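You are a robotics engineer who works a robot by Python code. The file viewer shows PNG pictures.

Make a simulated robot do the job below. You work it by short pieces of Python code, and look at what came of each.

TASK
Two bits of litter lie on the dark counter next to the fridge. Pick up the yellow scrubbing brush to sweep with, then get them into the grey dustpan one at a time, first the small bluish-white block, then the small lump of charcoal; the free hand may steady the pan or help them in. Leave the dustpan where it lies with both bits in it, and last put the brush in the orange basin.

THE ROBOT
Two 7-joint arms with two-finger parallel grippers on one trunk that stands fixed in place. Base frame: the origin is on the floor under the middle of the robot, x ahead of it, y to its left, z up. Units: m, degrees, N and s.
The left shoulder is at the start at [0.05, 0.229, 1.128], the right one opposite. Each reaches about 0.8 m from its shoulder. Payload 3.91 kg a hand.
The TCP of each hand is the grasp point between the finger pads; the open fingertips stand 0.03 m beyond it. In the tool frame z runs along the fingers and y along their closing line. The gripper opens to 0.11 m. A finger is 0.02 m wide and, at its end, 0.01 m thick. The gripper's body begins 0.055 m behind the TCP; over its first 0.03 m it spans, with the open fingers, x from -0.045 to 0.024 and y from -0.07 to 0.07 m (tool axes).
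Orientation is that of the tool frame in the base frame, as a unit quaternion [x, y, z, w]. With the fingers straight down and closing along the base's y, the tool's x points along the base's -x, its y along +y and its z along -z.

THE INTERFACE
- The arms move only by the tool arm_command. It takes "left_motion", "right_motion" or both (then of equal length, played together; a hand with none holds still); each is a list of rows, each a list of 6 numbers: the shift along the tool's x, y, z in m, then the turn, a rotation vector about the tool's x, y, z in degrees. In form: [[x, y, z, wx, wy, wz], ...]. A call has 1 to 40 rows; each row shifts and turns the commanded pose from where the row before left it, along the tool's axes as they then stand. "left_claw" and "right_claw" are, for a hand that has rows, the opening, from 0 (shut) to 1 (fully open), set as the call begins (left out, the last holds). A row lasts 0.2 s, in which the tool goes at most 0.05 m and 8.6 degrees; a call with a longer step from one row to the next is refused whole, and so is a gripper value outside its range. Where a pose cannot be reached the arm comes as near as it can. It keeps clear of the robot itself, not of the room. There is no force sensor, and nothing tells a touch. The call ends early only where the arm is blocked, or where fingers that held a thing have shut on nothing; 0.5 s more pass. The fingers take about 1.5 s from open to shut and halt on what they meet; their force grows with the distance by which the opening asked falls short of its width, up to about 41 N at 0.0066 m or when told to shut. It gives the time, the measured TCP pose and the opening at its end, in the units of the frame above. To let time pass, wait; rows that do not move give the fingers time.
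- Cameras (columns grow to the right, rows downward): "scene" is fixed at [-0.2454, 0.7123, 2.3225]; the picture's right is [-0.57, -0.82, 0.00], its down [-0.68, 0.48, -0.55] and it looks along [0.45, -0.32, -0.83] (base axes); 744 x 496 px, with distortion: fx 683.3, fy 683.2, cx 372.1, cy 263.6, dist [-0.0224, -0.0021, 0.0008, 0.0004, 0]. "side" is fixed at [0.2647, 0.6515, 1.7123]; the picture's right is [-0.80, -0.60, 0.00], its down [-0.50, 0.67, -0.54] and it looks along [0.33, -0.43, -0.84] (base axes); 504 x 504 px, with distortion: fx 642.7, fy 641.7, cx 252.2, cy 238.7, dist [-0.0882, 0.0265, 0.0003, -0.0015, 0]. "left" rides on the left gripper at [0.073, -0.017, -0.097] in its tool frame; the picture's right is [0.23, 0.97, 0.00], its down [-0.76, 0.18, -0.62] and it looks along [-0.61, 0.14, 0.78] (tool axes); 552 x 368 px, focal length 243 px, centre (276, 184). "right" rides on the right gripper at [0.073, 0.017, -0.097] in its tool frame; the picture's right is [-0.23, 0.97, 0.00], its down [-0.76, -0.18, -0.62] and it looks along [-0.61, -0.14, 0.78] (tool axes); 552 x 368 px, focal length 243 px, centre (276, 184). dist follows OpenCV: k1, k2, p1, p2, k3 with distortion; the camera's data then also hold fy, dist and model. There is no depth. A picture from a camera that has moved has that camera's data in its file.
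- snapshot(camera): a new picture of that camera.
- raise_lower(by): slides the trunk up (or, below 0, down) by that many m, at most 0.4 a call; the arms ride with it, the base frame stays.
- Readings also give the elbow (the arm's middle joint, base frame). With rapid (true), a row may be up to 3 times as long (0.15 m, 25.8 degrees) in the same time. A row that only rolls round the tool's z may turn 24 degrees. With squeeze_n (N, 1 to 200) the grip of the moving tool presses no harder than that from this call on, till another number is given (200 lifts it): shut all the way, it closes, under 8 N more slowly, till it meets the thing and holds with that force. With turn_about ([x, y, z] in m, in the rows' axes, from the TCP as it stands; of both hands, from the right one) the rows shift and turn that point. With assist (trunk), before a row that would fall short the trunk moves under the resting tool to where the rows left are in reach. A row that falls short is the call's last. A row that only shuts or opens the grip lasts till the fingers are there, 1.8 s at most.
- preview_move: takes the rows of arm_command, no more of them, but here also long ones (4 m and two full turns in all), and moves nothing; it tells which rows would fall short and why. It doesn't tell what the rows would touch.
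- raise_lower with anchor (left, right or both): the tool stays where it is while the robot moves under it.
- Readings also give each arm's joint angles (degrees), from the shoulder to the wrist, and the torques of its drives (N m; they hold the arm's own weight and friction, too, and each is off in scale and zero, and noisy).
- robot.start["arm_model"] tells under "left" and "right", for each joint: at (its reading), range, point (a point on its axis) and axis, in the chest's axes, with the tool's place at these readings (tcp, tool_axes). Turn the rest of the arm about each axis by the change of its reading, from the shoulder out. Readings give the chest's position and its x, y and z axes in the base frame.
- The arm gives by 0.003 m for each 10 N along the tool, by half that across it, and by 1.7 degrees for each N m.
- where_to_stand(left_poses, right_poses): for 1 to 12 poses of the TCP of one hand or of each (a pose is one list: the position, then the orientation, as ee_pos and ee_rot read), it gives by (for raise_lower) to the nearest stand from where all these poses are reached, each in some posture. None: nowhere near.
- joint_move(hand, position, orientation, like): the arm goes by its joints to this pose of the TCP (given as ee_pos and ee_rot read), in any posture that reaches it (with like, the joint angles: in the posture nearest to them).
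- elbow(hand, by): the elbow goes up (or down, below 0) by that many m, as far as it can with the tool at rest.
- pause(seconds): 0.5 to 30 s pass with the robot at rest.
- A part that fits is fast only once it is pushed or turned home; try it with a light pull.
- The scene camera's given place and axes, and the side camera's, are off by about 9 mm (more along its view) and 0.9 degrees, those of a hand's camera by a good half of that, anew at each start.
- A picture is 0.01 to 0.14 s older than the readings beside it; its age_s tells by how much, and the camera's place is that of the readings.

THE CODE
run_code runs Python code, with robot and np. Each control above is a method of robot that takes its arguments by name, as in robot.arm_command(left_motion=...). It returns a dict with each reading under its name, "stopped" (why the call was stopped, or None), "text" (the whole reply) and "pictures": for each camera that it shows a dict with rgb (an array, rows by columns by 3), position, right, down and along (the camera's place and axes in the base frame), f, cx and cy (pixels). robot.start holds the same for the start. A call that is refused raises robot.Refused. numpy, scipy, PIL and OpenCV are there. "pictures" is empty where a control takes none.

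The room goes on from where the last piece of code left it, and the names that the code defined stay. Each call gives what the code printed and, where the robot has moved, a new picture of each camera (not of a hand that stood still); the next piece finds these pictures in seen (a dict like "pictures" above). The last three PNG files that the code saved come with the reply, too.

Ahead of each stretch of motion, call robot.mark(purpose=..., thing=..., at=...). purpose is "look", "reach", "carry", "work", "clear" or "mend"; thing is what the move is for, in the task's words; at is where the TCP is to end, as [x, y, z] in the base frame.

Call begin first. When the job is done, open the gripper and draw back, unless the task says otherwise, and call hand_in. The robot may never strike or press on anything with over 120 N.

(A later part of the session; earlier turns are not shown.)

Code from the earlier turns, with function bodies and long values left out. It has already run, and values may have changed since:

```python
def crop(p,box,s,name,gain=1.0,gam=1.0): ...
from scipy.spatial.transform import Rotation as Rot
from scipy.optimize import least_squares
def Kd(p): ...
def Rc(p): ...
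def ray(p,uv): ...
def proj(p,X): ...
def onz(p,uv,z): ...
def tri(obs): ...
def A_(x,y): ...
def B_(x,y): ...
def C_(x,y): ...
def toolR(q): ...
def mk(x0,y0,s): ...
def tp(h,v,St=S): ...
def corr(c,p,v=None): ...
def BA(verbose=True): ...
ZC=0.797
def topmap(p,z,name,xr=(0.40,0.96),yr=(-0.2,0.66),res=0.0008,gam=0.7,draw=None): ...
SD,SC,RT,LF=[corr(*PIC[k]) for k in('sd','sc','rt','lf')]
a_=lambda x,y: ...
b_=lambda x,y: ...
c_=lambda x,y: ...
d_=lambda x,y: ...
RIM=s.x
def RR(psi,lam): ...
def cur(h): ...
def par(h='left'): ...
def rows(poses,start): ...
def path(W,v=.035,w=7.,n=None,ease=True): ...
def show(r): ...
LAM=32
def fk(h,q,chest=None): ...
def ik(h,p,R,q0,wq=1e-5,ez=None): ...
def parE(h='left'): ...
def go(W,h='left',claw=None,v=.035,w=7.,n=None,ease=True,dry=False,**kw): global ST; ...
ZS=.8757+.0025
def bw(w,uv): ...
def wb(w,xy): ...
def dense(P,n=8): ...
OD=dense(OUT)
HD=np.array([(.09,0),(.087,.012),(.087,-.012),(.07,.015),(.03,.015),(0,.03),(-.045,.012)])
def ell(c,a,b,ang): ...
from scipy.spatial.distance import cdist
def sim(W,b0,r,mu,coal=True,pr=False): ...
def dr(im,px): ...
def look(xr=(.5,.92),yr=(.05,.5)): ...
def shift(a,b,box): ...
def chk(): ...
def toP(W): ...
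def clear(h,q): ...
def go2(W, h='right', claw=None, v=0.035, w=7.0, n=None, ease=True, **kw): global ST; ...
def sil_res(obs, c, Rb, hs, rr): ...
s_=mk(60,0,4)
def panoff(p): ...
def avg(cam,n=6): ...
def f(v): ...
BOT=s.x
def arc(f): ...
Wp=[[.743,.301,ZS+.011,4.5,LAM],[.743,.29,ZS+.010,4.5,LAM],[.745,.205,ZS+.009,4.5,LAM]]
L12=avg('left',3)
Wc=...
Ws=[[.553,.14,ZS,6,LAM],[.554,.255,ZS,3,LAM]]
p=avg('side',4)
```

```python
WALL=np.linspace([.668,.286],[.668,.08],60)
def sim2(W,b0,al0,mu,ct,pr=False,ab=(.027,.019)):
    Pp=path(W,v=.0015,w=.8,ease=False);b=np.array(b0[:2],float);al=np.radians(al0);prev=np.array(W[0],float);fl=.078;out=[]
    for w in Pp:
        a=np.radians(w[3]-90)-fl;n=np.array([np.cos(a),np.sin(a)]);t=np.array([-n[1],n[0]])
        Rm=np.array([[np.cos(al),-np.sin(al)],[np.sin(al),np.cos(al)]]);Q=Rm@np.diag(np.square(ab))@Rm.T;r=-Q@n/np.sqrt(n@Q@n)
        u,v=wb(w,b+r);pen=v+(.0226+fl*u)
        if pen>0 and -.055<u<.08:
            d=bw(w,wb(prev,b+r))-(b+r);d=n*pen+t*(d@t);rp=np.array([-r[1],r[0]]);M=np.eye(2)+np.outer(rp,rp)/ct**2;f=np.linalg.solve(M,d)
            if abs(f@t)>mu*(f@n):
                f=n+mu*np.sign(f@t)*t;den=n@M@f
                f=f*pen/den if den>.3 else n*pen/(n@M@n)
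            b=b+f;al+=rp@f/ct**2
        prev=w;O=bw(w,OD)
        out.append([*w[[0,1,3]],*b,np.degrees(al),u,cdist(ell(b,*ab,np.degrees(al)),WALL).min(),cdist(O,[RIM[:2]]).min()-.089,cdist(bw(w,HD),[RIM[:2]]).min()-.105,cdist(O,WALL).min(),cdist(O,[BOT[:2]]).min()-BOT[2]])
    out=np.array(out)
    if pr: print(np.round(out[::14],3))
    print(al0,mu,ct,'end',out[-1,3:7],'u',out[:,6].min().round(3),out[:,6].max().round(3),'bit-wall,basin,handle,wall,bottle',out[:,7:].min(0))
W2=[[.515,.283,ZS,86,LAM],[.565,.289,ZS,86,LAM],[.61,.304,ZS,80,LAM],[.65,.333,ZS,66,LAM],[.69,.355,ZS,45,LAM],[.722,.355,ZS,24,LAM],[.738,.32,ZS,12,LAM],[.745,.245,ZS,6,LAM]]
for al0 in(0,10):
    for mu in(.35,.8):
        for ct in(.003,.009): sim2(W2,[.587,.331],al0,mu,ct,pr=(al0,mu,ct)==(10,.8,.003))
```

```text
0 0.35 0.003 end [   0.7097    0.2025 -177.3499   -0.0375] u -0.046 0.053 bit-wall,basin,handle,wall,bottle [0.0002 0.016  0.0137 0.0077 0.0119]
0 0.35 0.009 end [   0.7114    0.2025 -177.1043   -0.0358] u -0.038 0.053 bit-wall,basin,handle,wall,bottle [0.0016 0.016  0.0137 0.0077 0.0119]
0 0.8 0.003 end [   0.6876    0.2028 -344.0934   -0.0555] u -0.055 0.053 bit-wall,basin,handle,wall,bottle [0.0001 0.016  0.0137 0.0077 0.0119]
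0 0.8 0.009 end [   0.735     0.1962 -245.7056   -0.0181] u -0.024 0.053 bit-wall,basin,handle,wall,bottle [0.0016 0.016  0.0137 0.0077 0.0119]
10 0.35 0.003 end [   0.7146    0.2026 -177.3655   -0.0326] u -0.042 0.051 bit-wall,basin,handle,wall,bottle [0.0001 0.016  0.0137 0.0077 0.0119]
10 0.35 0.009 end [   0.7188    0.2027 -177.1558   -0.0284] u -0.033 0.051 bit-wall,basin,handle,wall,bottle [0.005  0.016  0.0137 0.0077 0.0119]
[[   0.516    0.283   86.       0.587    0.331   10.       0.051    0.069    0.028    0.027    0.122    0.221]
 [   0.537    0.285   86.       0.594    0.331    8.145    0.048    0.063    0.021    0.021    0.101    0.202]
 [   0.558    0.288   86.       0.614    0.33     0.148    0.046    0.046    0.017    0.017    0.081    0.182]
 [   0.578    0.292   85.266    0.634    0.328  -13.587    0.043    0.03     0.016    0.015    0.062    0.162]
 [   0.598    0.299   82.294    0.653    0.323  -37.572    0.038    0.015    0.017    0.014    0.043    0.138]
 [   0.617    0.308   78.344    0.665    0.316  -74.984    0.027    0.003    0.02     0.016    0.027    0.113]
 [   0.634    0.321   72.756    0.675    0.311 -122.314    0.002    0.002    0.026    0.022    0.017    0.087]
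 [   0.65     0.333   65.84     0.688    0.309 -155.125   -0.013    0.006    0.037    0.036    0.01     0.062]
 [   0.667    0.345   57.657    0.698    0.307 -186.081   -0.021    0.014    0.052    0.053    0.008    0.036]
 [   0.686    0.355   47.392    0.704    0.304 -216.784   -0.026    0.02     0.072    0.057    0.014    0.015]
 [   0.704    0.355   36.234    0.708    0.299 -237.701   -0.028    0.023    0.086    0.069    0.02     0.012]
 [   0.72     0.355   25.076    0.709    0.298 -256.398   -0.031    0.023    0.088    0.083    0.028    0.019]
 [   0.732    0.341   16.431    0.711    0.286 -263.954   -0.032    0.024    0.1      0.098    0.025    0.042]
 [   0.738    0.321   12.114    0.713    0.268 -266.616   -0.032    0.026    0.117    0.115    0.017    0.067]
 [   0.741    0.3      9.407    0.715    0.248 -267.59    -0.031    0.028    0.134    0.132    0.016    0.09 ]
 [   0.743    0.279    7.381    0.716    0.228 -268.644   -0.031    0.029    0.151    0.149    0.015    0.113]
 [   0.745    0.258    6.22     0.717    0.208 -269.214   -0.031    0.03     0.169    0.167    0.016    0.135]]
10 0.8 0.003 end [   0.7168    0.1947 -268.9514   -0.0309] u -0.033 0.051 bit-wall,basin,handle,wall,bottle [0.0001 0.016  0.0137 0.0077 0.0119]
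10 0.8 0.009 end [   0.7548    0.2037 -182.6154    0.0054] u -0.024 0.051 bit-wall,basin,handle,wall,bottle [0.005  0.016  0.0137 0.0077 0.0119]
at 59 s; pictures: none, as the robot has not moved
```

```python
import time
def sim3(W,sc_):
    Pp=path(W,v=.003,w=1.5,ease=False);b=sc_[:,:2].copy();al=np.radians(sc_[:,2]);mu=sc_[:,3];ct=sc_[:,4];prev=np.array(W[0],float);fl=.078
    U=[];BW=[];G_=[]
    for w in Pp:
        a=np.radians(w[3]-90)-fl;n=np.array([np.cos(a),np.sin(a)]);t=np.array([-n[1],n[0]])
        e1=np.stack([np.cos(al),np.sin(al)],1);e2=e1[:,::-1]*[-1,1];c1,c2=e1@n,e2@n
        r=-(.027**2*c1[:,None]*e1+.019**2*c2[:,None]*e2)/np.hypot(.027*c1,.019*c2)[:,None]
        uv=wb(w,b+r);pen=np.maximum(uv[:,1]+.0226+fl*uv[:,0],0)
        dt=(bw(w,wb(prev,b+r))-(b+r))@t;rp=r[:,::-1]*[-1,1];rn,rt_=rp@n/ct,rp@t/ct
        Mnn,Mnt,Mtt=1+rn**2,rn*rt_,1+rt_**2;det=Mnn*Mtt-Mnt**2
        fn=(Mtt*pen-Mnt*dt)/det;ft=(Mnn*dt-Mnt*pen)/det
        sl=np.abs(ft)>mu*fn;sg=np.sign(ft);fn2=pen/np.maximum(Mnn+mu*sg*Mnt,.5)
        fn=np.where(sl,fn2,fn)*(pen>0);ft=np.where(sl,mu*sg*fn2,ft)*(pen>0)
        b=b+fn[:,None]*n+ft[:,None]*t;al=al+(rn*fn+rt_*ft)/ct
        prev=w;O=bw(w,OD);U.append(uv[:,0]);BW.append(np.hypot(b[:,0]-.668,np.maximum(b[:,1]-.286,0))-.025)
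        wr=np.array(w[:3])-.19*RR(w[3],LAM)[:,2]
        G_.append([np.linalg.norm(O-RIM[:2],axis=1).min()-.089,np.linalg.norm(bw(w,HD)-RIM[:2],axis=1).min()-.105,np.hypot(O[:,0]-.668,np.maximum(O[:,1]-.286,0)).min(),np.linalg.norm(O-BOT[:2],axis=1).min()-BOT[2],.613-np.linalg.norm(wr-[.05,.229,1.129])])
    U=np.array(U);return U.min(),U.max(),np.min(BW),np.min(G_,0),b
def mkW(x): return [[x[3*i],x[3*i+1],ZS,x[3*i+2]*1000,LAM] for i in range(7)]+[[.745,.245,ZS,6,LAM]]
def scen(b,al): return np.array([[b[0],b[1]+dy,al+da,mu,ct] for dy in(-.002,.002) for da in(-6,6) for mu in(.35,.8) for ct in(.004,.009)])
def cost(x,b=None,al=None):
    b=[.582,x[21]] if b is None else b;al=x[22]*1000 if al is None else al
    W=mkW(x);umin,umax,bwm,g,_=sim3(W,scen(b,al));h=lambda v:np.maximum(v,0)
    w0=np.array(W[0]);st=cdist(bw(w0,OD),ell(np.array(b),.027,.019,al)).min();st2=cdist(bw(w0,OD),[RIM[:2]]).min()
    Wn=np.array(W)[:,[0,1,3]]*[1,1,.001]
    return 1e6*(h(-.015-umin)**2+h(umax-.058)**2*3+h(.02-bwm)**2+4*(h(.012-g)**2).sum()+4*h(.008-st)**2+4*h(.116-st2)**2+h(al/1000-.025)**2+4*h(wb(w0,b)[1]+.058)**2)+300*np.linalg.norm(np.diff(Wn,axis=0),axis=1).sum()+3000*(np.diff(Wn,2,axis=0)**2).sum()
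x=np.r_[(np.array(W2)[:7][:,[0,1,3]]*[1,1,.001]).ravel(),.338,.02]
rng=np.random.default_rng(0);t0_=time.time();sig=np.full(23,.004);best=(cost(x),x)
while time.time()-t0_<40:
    X=x+sig*rng.standard_normal((40,23));c=np.array([cost(v) for v in X]);i=np.argsort(c)[:8]
    if c[i[0]]<best[0]:best=(c[i[0]],X[i[0]])
    sig=.8*sig+.2*np.sqrt(((X[i]-x)**2).mean(0))*1.05;x=X[i].mean(0)
x=best[1];print(best[0],x[21:]);print(np.round(mkW(x),3));print(sim3(mkW(x),scen([.582,x[21]],x[22]*1000)))
```

```text
107.76366799366639 [0.3362 0.0206]
[[  0.528   0.287   0.878 106.615  32.   ]
 [  0.565   0.289   0.878  92.252  32.   ]
 [  0.609   0.305   0.878  76.545  32.   ]
 [  0.647   0.331   0.878  56.986  32.   ]
 [  0.683   0.345   0.878  34.439  32.   ]
 [  0.72    0.339   0.878  21.885  32.   ]
 [  0.739   0.305   0.878  11.926  32.   ]
 [  0.745   0.245   0.878   6.     32.   ]]
(np.float64(-0.001819615074072671), np.float64(0.05810363834880172), np.float64(0.036557905827723385), array([0.0145, 0.0134, 0.012 , 0.0301, 0.0114]), array([[0.7832, 0.2045],
       [0.7785, 0.2043],
       [0.7472, 0.2035],
       [0.7484, 0.2035],
       [0.7831, 0.2045],
       [0.7806, 0.2044],
       [0.7433, 0.2033],
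       [0.7796, 0.1964],
       [0.7894, 0.2046],
       [0.7847, 0.2045],
       [0.7513, 0.2036],
       [0.7537, 0.2034],
       [0.7888, 0.2046],
       [0.7865, 0.2046],
       [0.7487, 0.2032],
       [0.7956, 0.1985]]))
at 59 s; pictures: none, as the robot has not moved
```

```python
XB=x.copy()
robot.mark(purpose='work',thing='small lump of charcoal, swept with the brush',at=[.556,.285,ZS])
go([[.556,.285,ZS,15,LAM]],v=.009,w=4)
p=avg('side',4);topmap(p,ZC+.012,'a.png',xr=(.46,.76),yr=(.15,.47),res=.0004,draw=dr,gam=.5)
```

```text
stopped None t 60.1
left [ 0.5561  0.286   0.8785 14.6699 31.9529] 0.0252 [97.4, 50.7, -116.6, 100.9, -123.2, 57.9, -100.6] [15.51, -0.79, 8.05, -0.53, -0.77, -0.03, 0.05] [0.2584, 0.4597, 1.1498]
right [ 0.7032  0.0622  0.8369 11.745  49.5861] 0.0 [77.0, -6.6, -105.9, 35.8, -122.6, 28.0, -116.7] [17.49, -1.47, 2.98, -0.29, -0.18, -0.44, 0.06] [0.3445, -0.1726, 1.0563]
[0.0014, 0.0005, 1.131]
err [0.0001 0.001  0.0003] [0.2893 0.0476 0.2085]
at 60 s; pictures: scene, left, side, a.png
```

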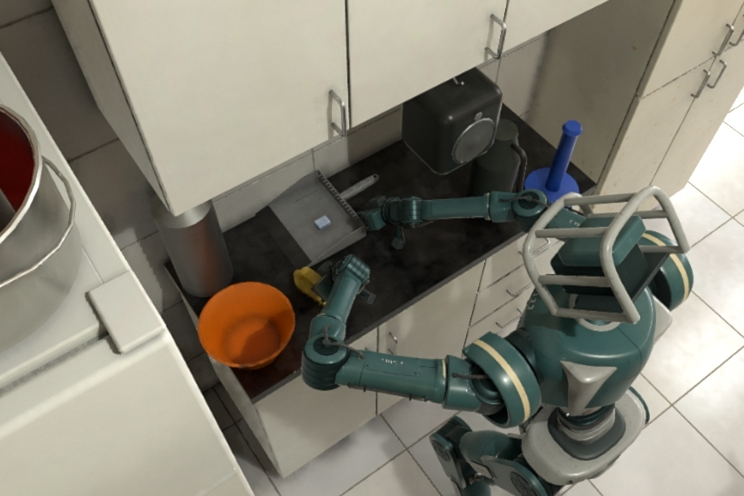

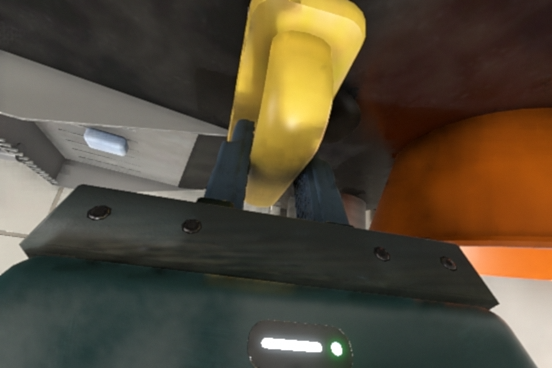

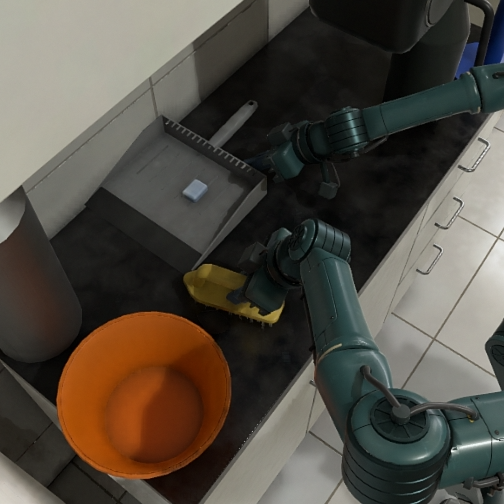

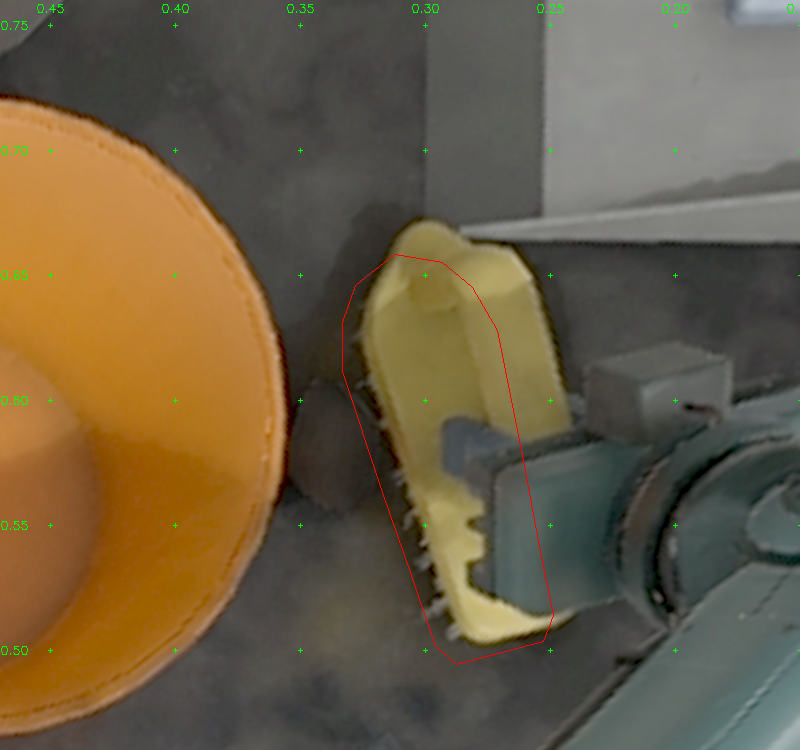

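```python
W2=mkW(XB);W2[0]=[.524,.286,ZS,105,LAM]
Wt=[[.553,.274,ZS+.014,16,LAM],[.54,.266,ZS+.036,35,LAM],[.521,.272,ZS+.036,88,LAM],[.522,.282,ZS+.02,104,LAM],W2[0]]
print(cdist(bw(W2[0],OD),ell(np.array([.582,.337]),.027,.019,10)).min())
robot.mark(purpose='carry',thing='yellow scrubbing brush, to the other side of the charcoal',at=W2[0][:3])
go(Wt,v=.016,w=7.5)
p=avg('side',4);topmap(p,ZC+.012,'a.png',xr=(.46,.76),yr=(.15,.47),res=.0004,draw=dr,gam=.5)
Lc=avg('left',3);crop(Lc,(60,0,380,220),4,'b.png',gam=.5)
```

```text
0.012192113086114072
stopped None t 63.9
left [  0.5241   0.2864   0.8775 104.8994  32.2624] 0.0252 [91.1, 30.6, -109.1, 75.1, -100.9, 100.0, -30.4] [18.24, 1.21, 6.63, -0.79, -0.61, 0.47, 0.06] [0.3285, 0.3676, 1.1276]
right [ 0.7013  0.0607  0.8394 11.6623 49.7376] 0.0 [77.3, -6.4, -105.9, 36.2, -122.6, 28.2, -116.5] [16.75, -0.99, 2.95, -0.25, -0.22, -0.45, 0.15] [0.347, -0.1772, 1.0569]
[-0.0006, -0.0001, 1.1284]
err [ 0.0001  0.0004 -0.0007] [ 0.2657 -0.2619 -0.0481]
at 64 s; pictures: scene, left, side, a.png, b.png
```

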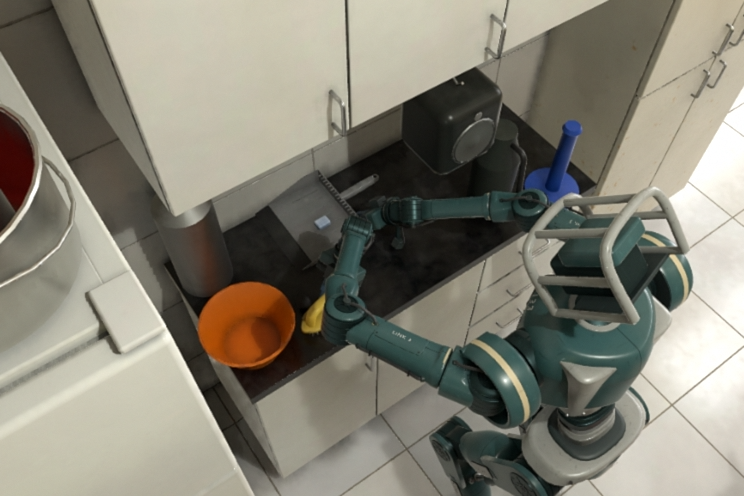

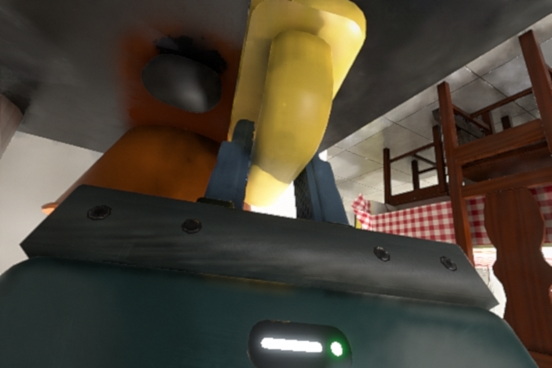

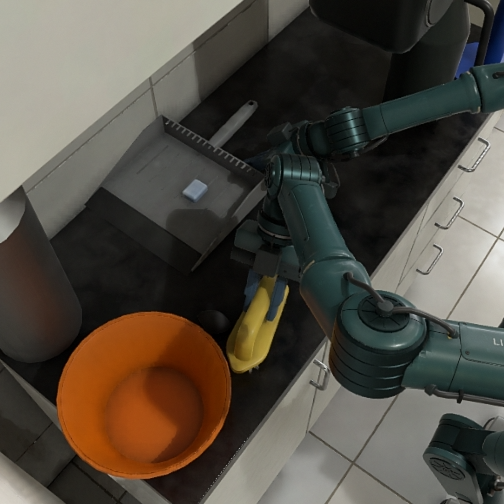

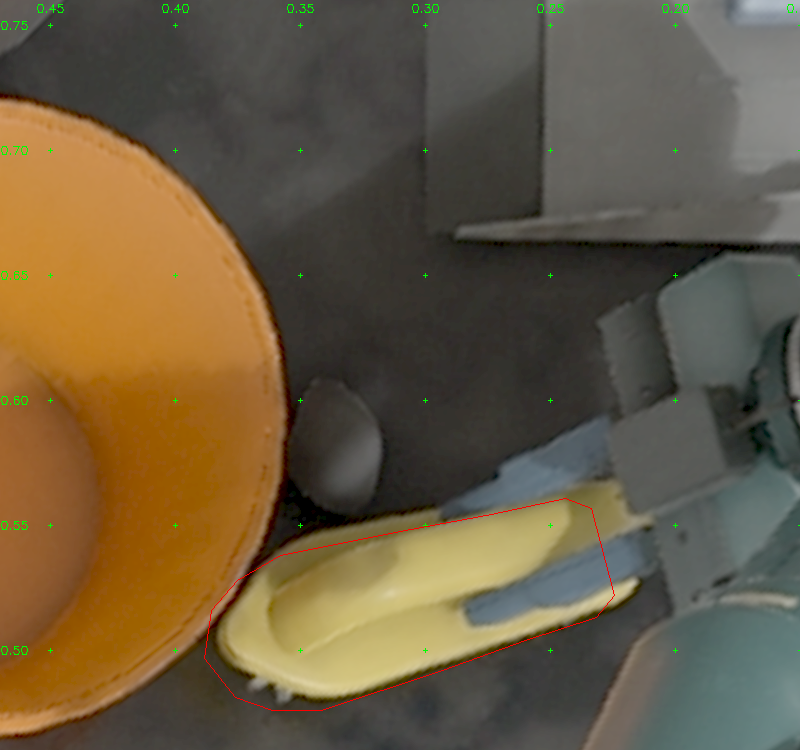

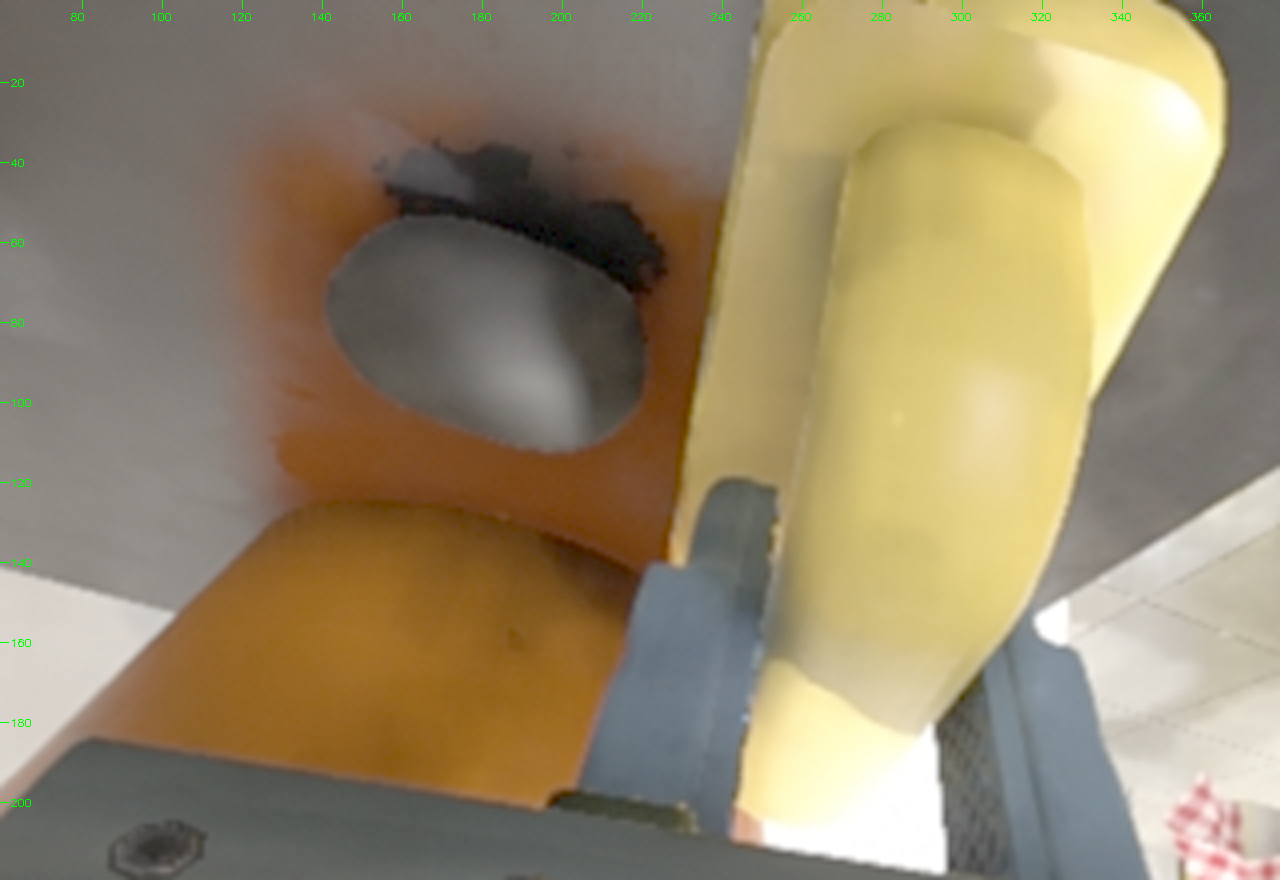

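```python
def ell_res(obs,c,ax,al):
    Rb=Rot.from_euler('z',al).as_matrix();out=[]
    for p,uv in obs:
        o,r=ray(p,uv);o=(o-c)@Rb/ax;r=r@Rb/ax;r/=np.linalg.norm(r);out.append(np.linalg.norm(o-(o@r)*r)-1)
    return np.array(out)*20
oc=[(Lc,s_(*q)) for q in[(326,300),(345,252),(400,218),(460,217),(540,240),(620,285),(647,350),(632,415),(560,453),(480,440),(400,403),(345,352)]]
osd=[(SD,proj(SD,[.76-.0004*b,.47-.0004*a,ZC+.012])) for a,b in[(325,377),(358,395),(380,435),(380,475),(365,503),(343,514),(312,497),(292,460),(296,405)]]
def f(v): return np.r_[ell_res(oc,np.array([v[0],v[1],ZC+v[5]]),v[3:6],v[2]),ell_res(osd,np.array([v[0]+v[6],v[1]+v[7],ZC+v[5]]),v[3:6],v[2]),v[6:8]*300]
s=least_squares(f,[.582,.336,.17,.027,.019,.012,0,0],x_scale=[.001,.001,.05]+[.001]*5);print(s.x,np.degrees(s.x[2]),np.abs(s.fun).max());AX=s.x[3:6];bC=s.x[:2];aC=np.degrees(s.x[2])
x=XB.copy();x[:3]=[.524,.286,.105]
print(sim3(mkW(x),scen(bC,aC))[:4])
t0_=time.time();sig=np.full(23,.003);sig[:3]=0;sig[21:]=0;best=(cost(x,bC,aC),x)
while time.time()-t0_<25:
    X=x+sig*rng.standard_normal((40,23));c=np.array([cost(v,bC,aC) for v in X]);i=np.argsort(c)[:8]
    if c[i[0]]<best[0]:best=(c[i[0]],X[i[0]])
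    sig=.8*sig+.2*np.sqrt(((X[i]-x)**2).mean(0))*1.05;x=X[i].mean(0)
x=best[1];print(best[0]);print(np.round(mkW(x),3));print(sim3(mkW(x),scen(bC,aC))[:4]);print(sim3(mkW(x)[:4],scen(bC,aC))[4].T)
```

```text
[0.5777 0.3318 0.2336 0.0265 0.0167 0.0175 0.0018 0.0059] 13.386471425976808 1.7563966230027717
(np.float64(-0.019337346830822146), np.float64(0.053498725831219576), np.float64(0.026153850070356408), array([0.0143, 0.0133, 0.012 , 0.0301, 0.0114]))
112.51904193089655
[[  0.524   0.286   0.878 105.     32.   ]
 [  0.568   0.289   0.878  90.02   32.   ]
 [  0.608   0.305   0.878  71.27   32.   ]
 [  0.645   0.326   0.878  52.217  32.   ]
 [  0.685   0.345   0.878  33.974  32.   ]
 [  0.719   0.34    0.878  23.358  32.   ]
 [  0.738   0.302   0.878  12.708  32.   ]
 [  0.745   0.245   0.878   6.     32.   ]]
(np.float64(-0.01289185101722193), np.float64(0.05624889855035312), np.float64(0.025751503387710054), array([0.0153, 0.0146, 0.012 , 0.0291, 0.0113]))
[[0.7117 0.7118 0.7117 0.7118 0.7111 0.7103 0.7141 0.7146 0.7153 0.7152 0.7153 0.7152 0.7143 0.7136 0.717  0.7175]
 [0.3263 0.3263 0.3263 0.3263 0.3337 0.3338 0.3333 0.3346 0.3305 0.3304 0.3305 0.3304 0.3371 0.3373 0.3368 0.338 ]]
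at 64 s; pictures: none, as the robot has not moved
```

```python
W2=mkW(x);W2[3]=[.645,.328,ZS,53.5,LAM]
robot.mark(purpose='work',thing='small lump of charcoal, swept to the dustpan mouth',at=W2[3][:3])
go(W2[1:4],v=.011,w=4.5)
p=chk();print(panoff(p))
Lc=avg('left',3);crop(Lc,(60,0,380,220),4,'b.png',gam=.5)
```

```text
stopped None t 67.0
left [ 0.6437  0.3276  0.8788 53.6509 31.9751] 0.0252 [91.4, 30.7, -111.5, 62.1, -112.5, 71.4, -86.0] [19.63, 0.84, 6.44, -1.27, -0.9, -0.02, 0.09] [0.3252, 0.3708, 1.1261]
right [ 0.7013  0.0607  0.8393 11.6623 49.7376] 0.0 [77.3, -6.4, -105.9, 36.2, -122.6, 28.2, -116.5] [16.99, -1.01, 3.15, -0.41, -0.21, -0.47, 0.1] [0.347, -0.1772, 1.0569]
[-0.0005, 0.0001, 1.1284]
err [-0.0013 -0.0004  0.0006] [-0.0438  0.0249 -0.1505]
pan handle (5.0, 0.75, 0.97) far wall (2.25, -7.25, 0.84) basin (0.0, 0.25, 0.93)
(array([-0.0086, -0.004 ]), array([ 0.0081, -0.0137]), np.float64(-3.21385325228259), 0.97, 0.84)
at 67 s; pictures: scene, left, side, a.png, b.png
```

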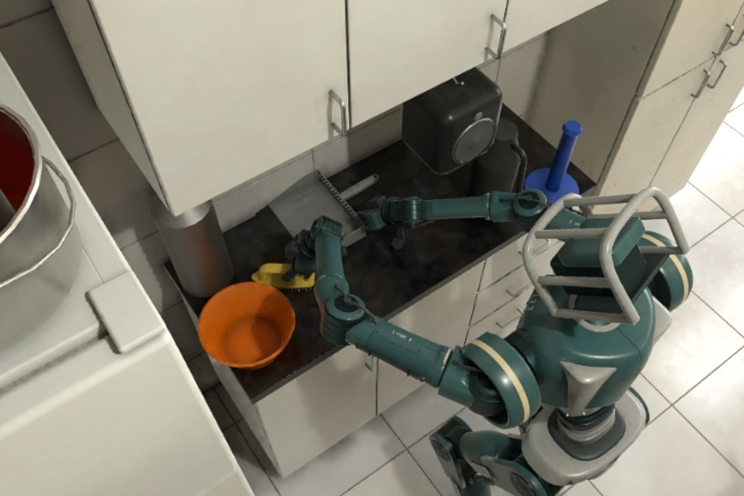

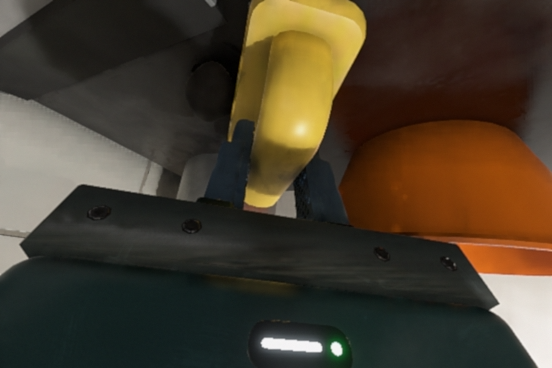

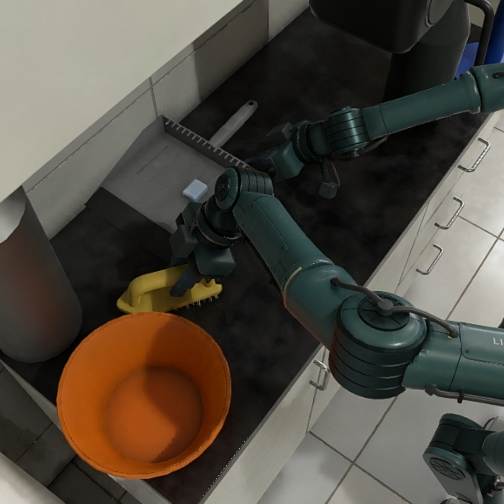

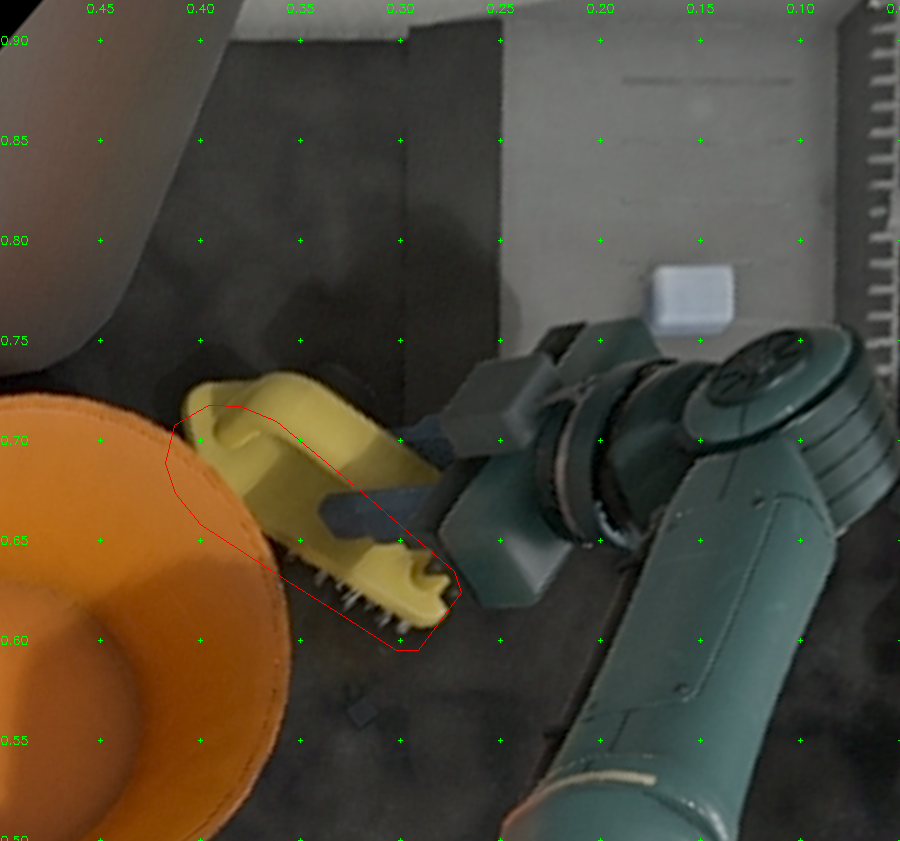

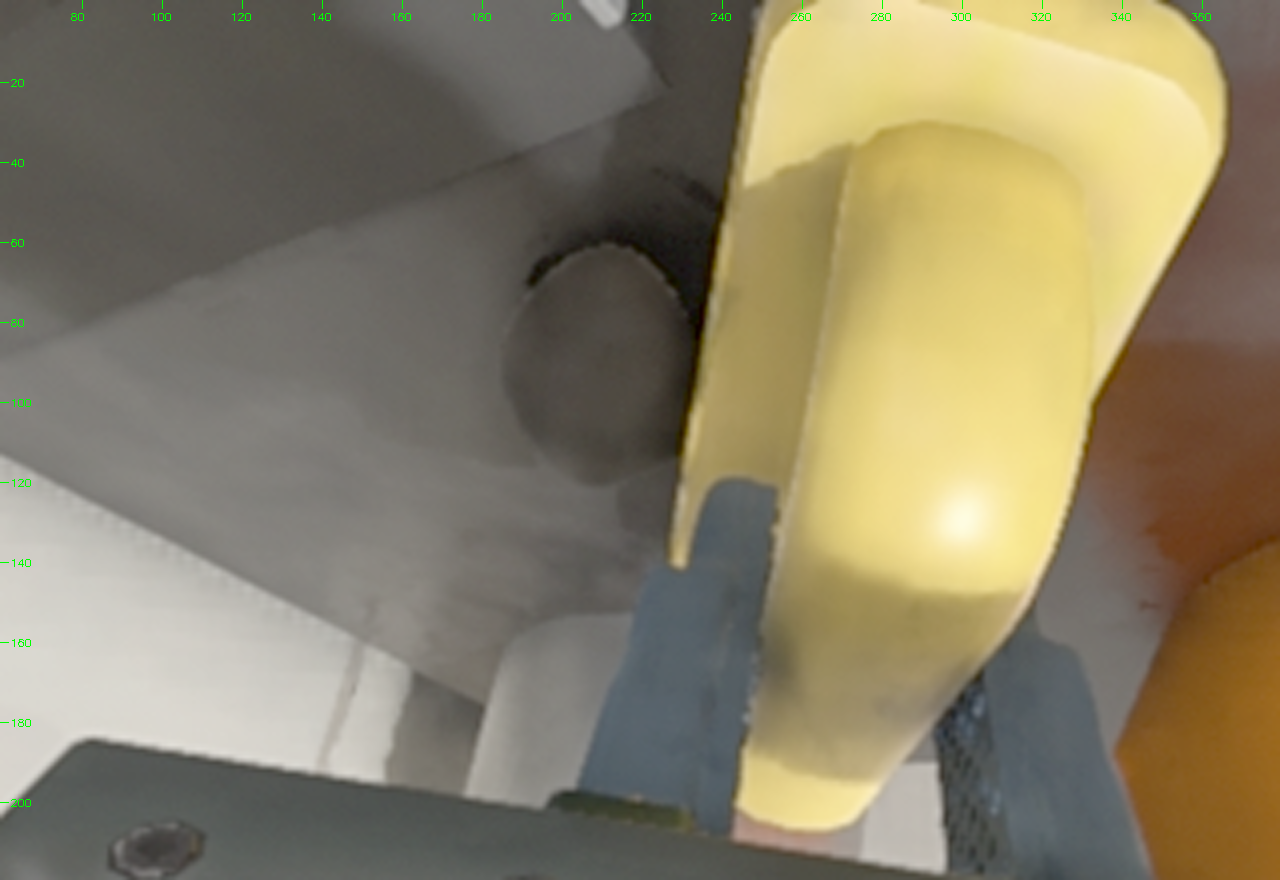

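```python
bC=onz(Lc,s_(603,363),ZC+.013)[:2];print(bC,wb(parE(),bC))
W3=[list(parE()),[.681,.345,ZS,35,LAM],[.712,.342,ZS,25,LAM],[.725,.329,ZS+.001,20,LAM]]
r=sim3(W3,scen(bC,50));print(r[:4],r[4].T)
robot.mark(purpose='work',thing='small lump of charcoal, swept onto the dustpan lip',at=W3[-1][:3])
go(W3[1:],v=.009,w=4)
p=chk();print(panoff(p))
Lc=avg('left',3);crop(Lc,(60,0,380,220),4,'b.png',gam=.5)
```

```text
[0.7074 0.331 ] [ 0.0398 -0.0487]
(np.float64(-0.0029140517477465417), np.float64(0.04396046762726126), np.float64(0.0331930630327492), array([0.052 , 0.0526, 0.0097, 0.0294, 0.0222])) [[0.7458 0.7455 0.7473 0.7524 0.7447 0.7452 0.7468 0.7516 0.7504 0.7499 0.7504 0.7571 0.7492 0.7495 0.7506 0.7565]
 [0.2901 0.2905 0.2845 0.2876 0.2897 0.2904 0.2852 0.2881 0.2914 0.2917 0.2848 0.2879 0.291  0.2916 0.2854 0.2887]]
stopped None t 69.8
left [ 0.7256  0.3295  0.8784 20.262  31.8427] 0.0252 [85.9, 24.1, -104.2, 37.3, -100.9, 51.9, -138.0] [20.28, 0.46, 4.73, -1.45, -0.5, -0.42, 0.08] [0.3382, 0.337, 1.1052]
right [ 0.7013  0.0608  0.8393 11.6623 49.7376] 0.0 [77.3, -6.4, -105.9, 36.2, -122.6, 28.2, -116.5] [17.14, -0.8, 2.9, -0.32, -0.2, -0.48, 0.12] [0.3475, -0.1775, 1.0557]
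[-0.0005, 0.0, 1.1284]
err [ 0.0006  0.0005 -0.0008] [-0.2137  0.1575 -0.1756]
pan handle (5.0, 0.75, 0.97) far wall (2.25, -7.25, 0.84) basin (0.0, 0.25, 0.93)
(array([-0.0086, -0.004 ]), array([ 0.0081, -0.0137]), np.float64(-3.21385325228259), 0.97, 0.84)
at 70 s; pictures: scene, left, side, a.png, b.png
```

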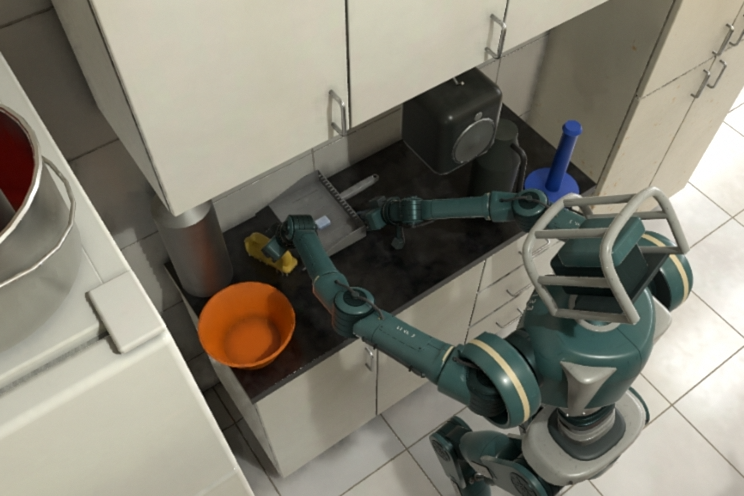

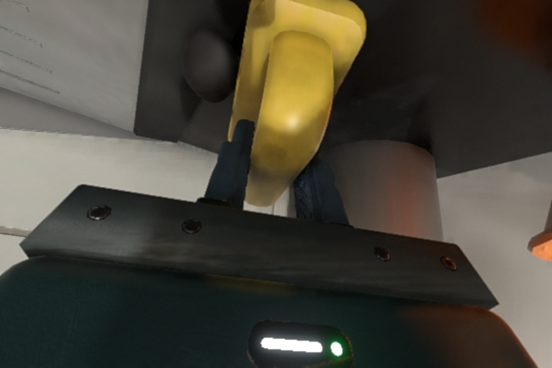

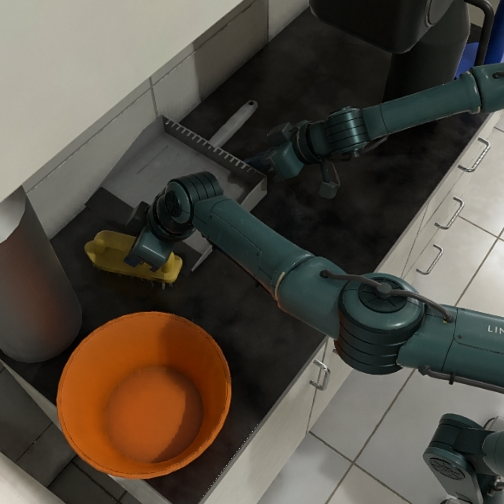

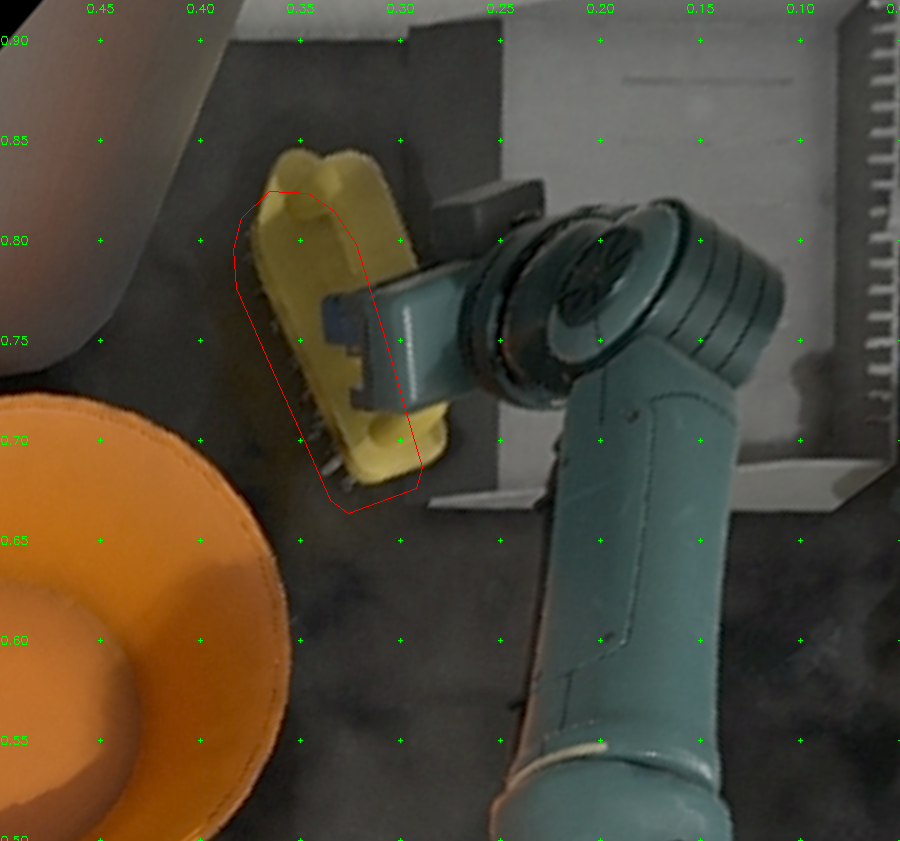

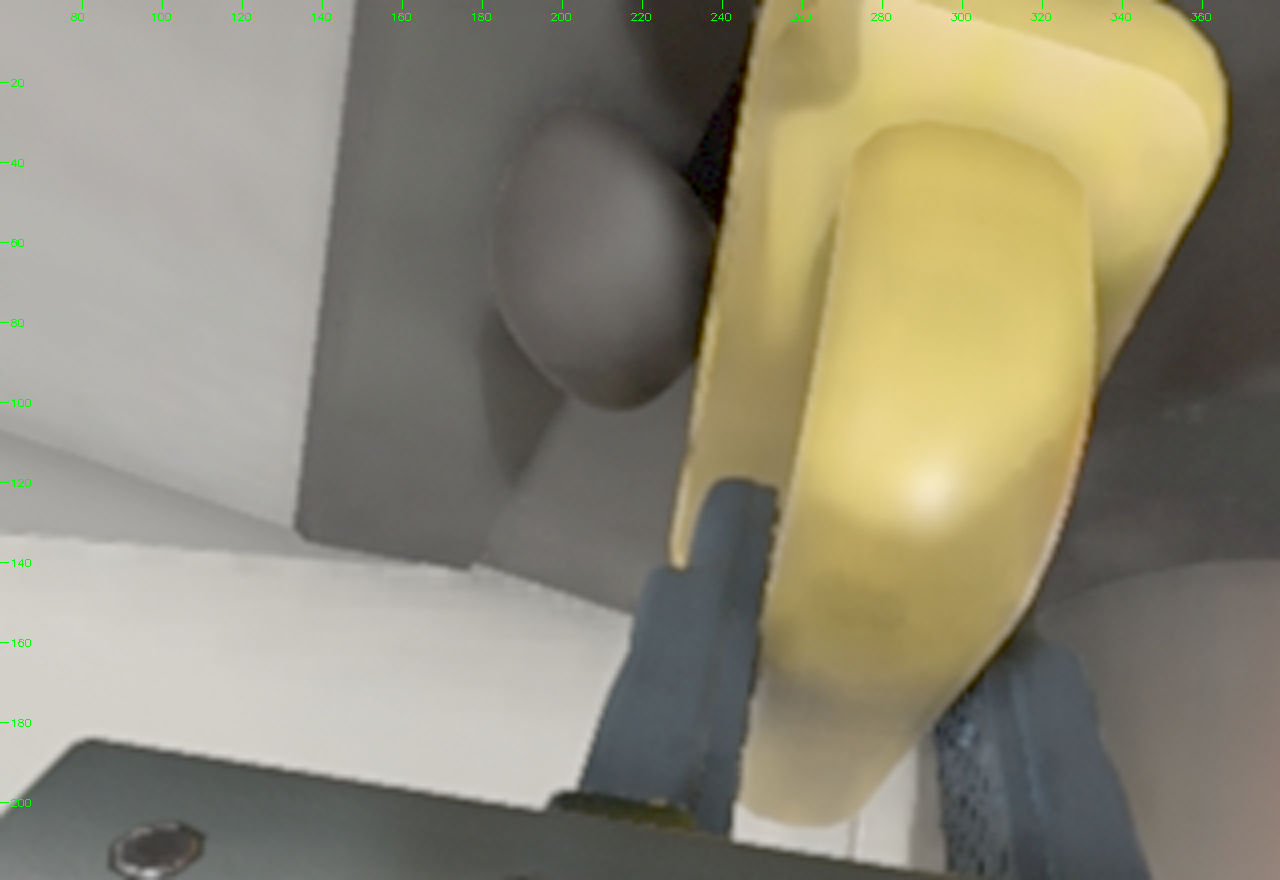

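```python
W4=[[.738,.302,ZS+.003,12,LAM],[.744,.275,ZS+.005,7,LAM],[.745,.236,ZS+.005,5,LAM]]
robot.mark(purpose='work',thing='small lump of charcoal, swept into the dustpan',at=W4[-1][:3])
go(W4,v=.009,w=4)
p=chk();print(panoff(p))
Lc=avg('left',3);crop(Lc,(60,0,380,220),4,'b.png',gam=.6)
```

```text
stopped None t 72.7
left [ 0.7454  0.2348  0.8837  4.7542 31.8259] 0.0252 [84.4, 13.1, -99.8, 27.7, -95.9, 50.4, -155.1] [20.75, 1.05, 4.11, -1.14, -0.08, -0.42, 0.05] [0.356, 0.2803, 1.0958]
right [ 0.7013  0.0607  0.8393 11.6623 49.7376] 0.0 [77.3, -6.4, -105.9, 36.2, -122.6, 28.2, -116.5] [17.51, -1.18, 3.05, -0.6, -0.24, -0.4, 0.05] [0.3475, -0.1775, 1.0557]
[-0.0005, -0.0001, 1.1284]
err [ 0.0004 -0.0012  0.0005] [0.1678 0.1742 0.1851]
pan handle (5.0, 0.75, 0.97) far wall (2.5, -7.25, 0.84) basin (0.0, 0.25, 0.93)
(array([-0.0086, -0.004 ]), array([ 0.0078, -0.014 ]), np.float64(-3.17098474324078), 0.97, 0.84)
at 73 s; pictures: scene, left, side, a.png, b.png
```

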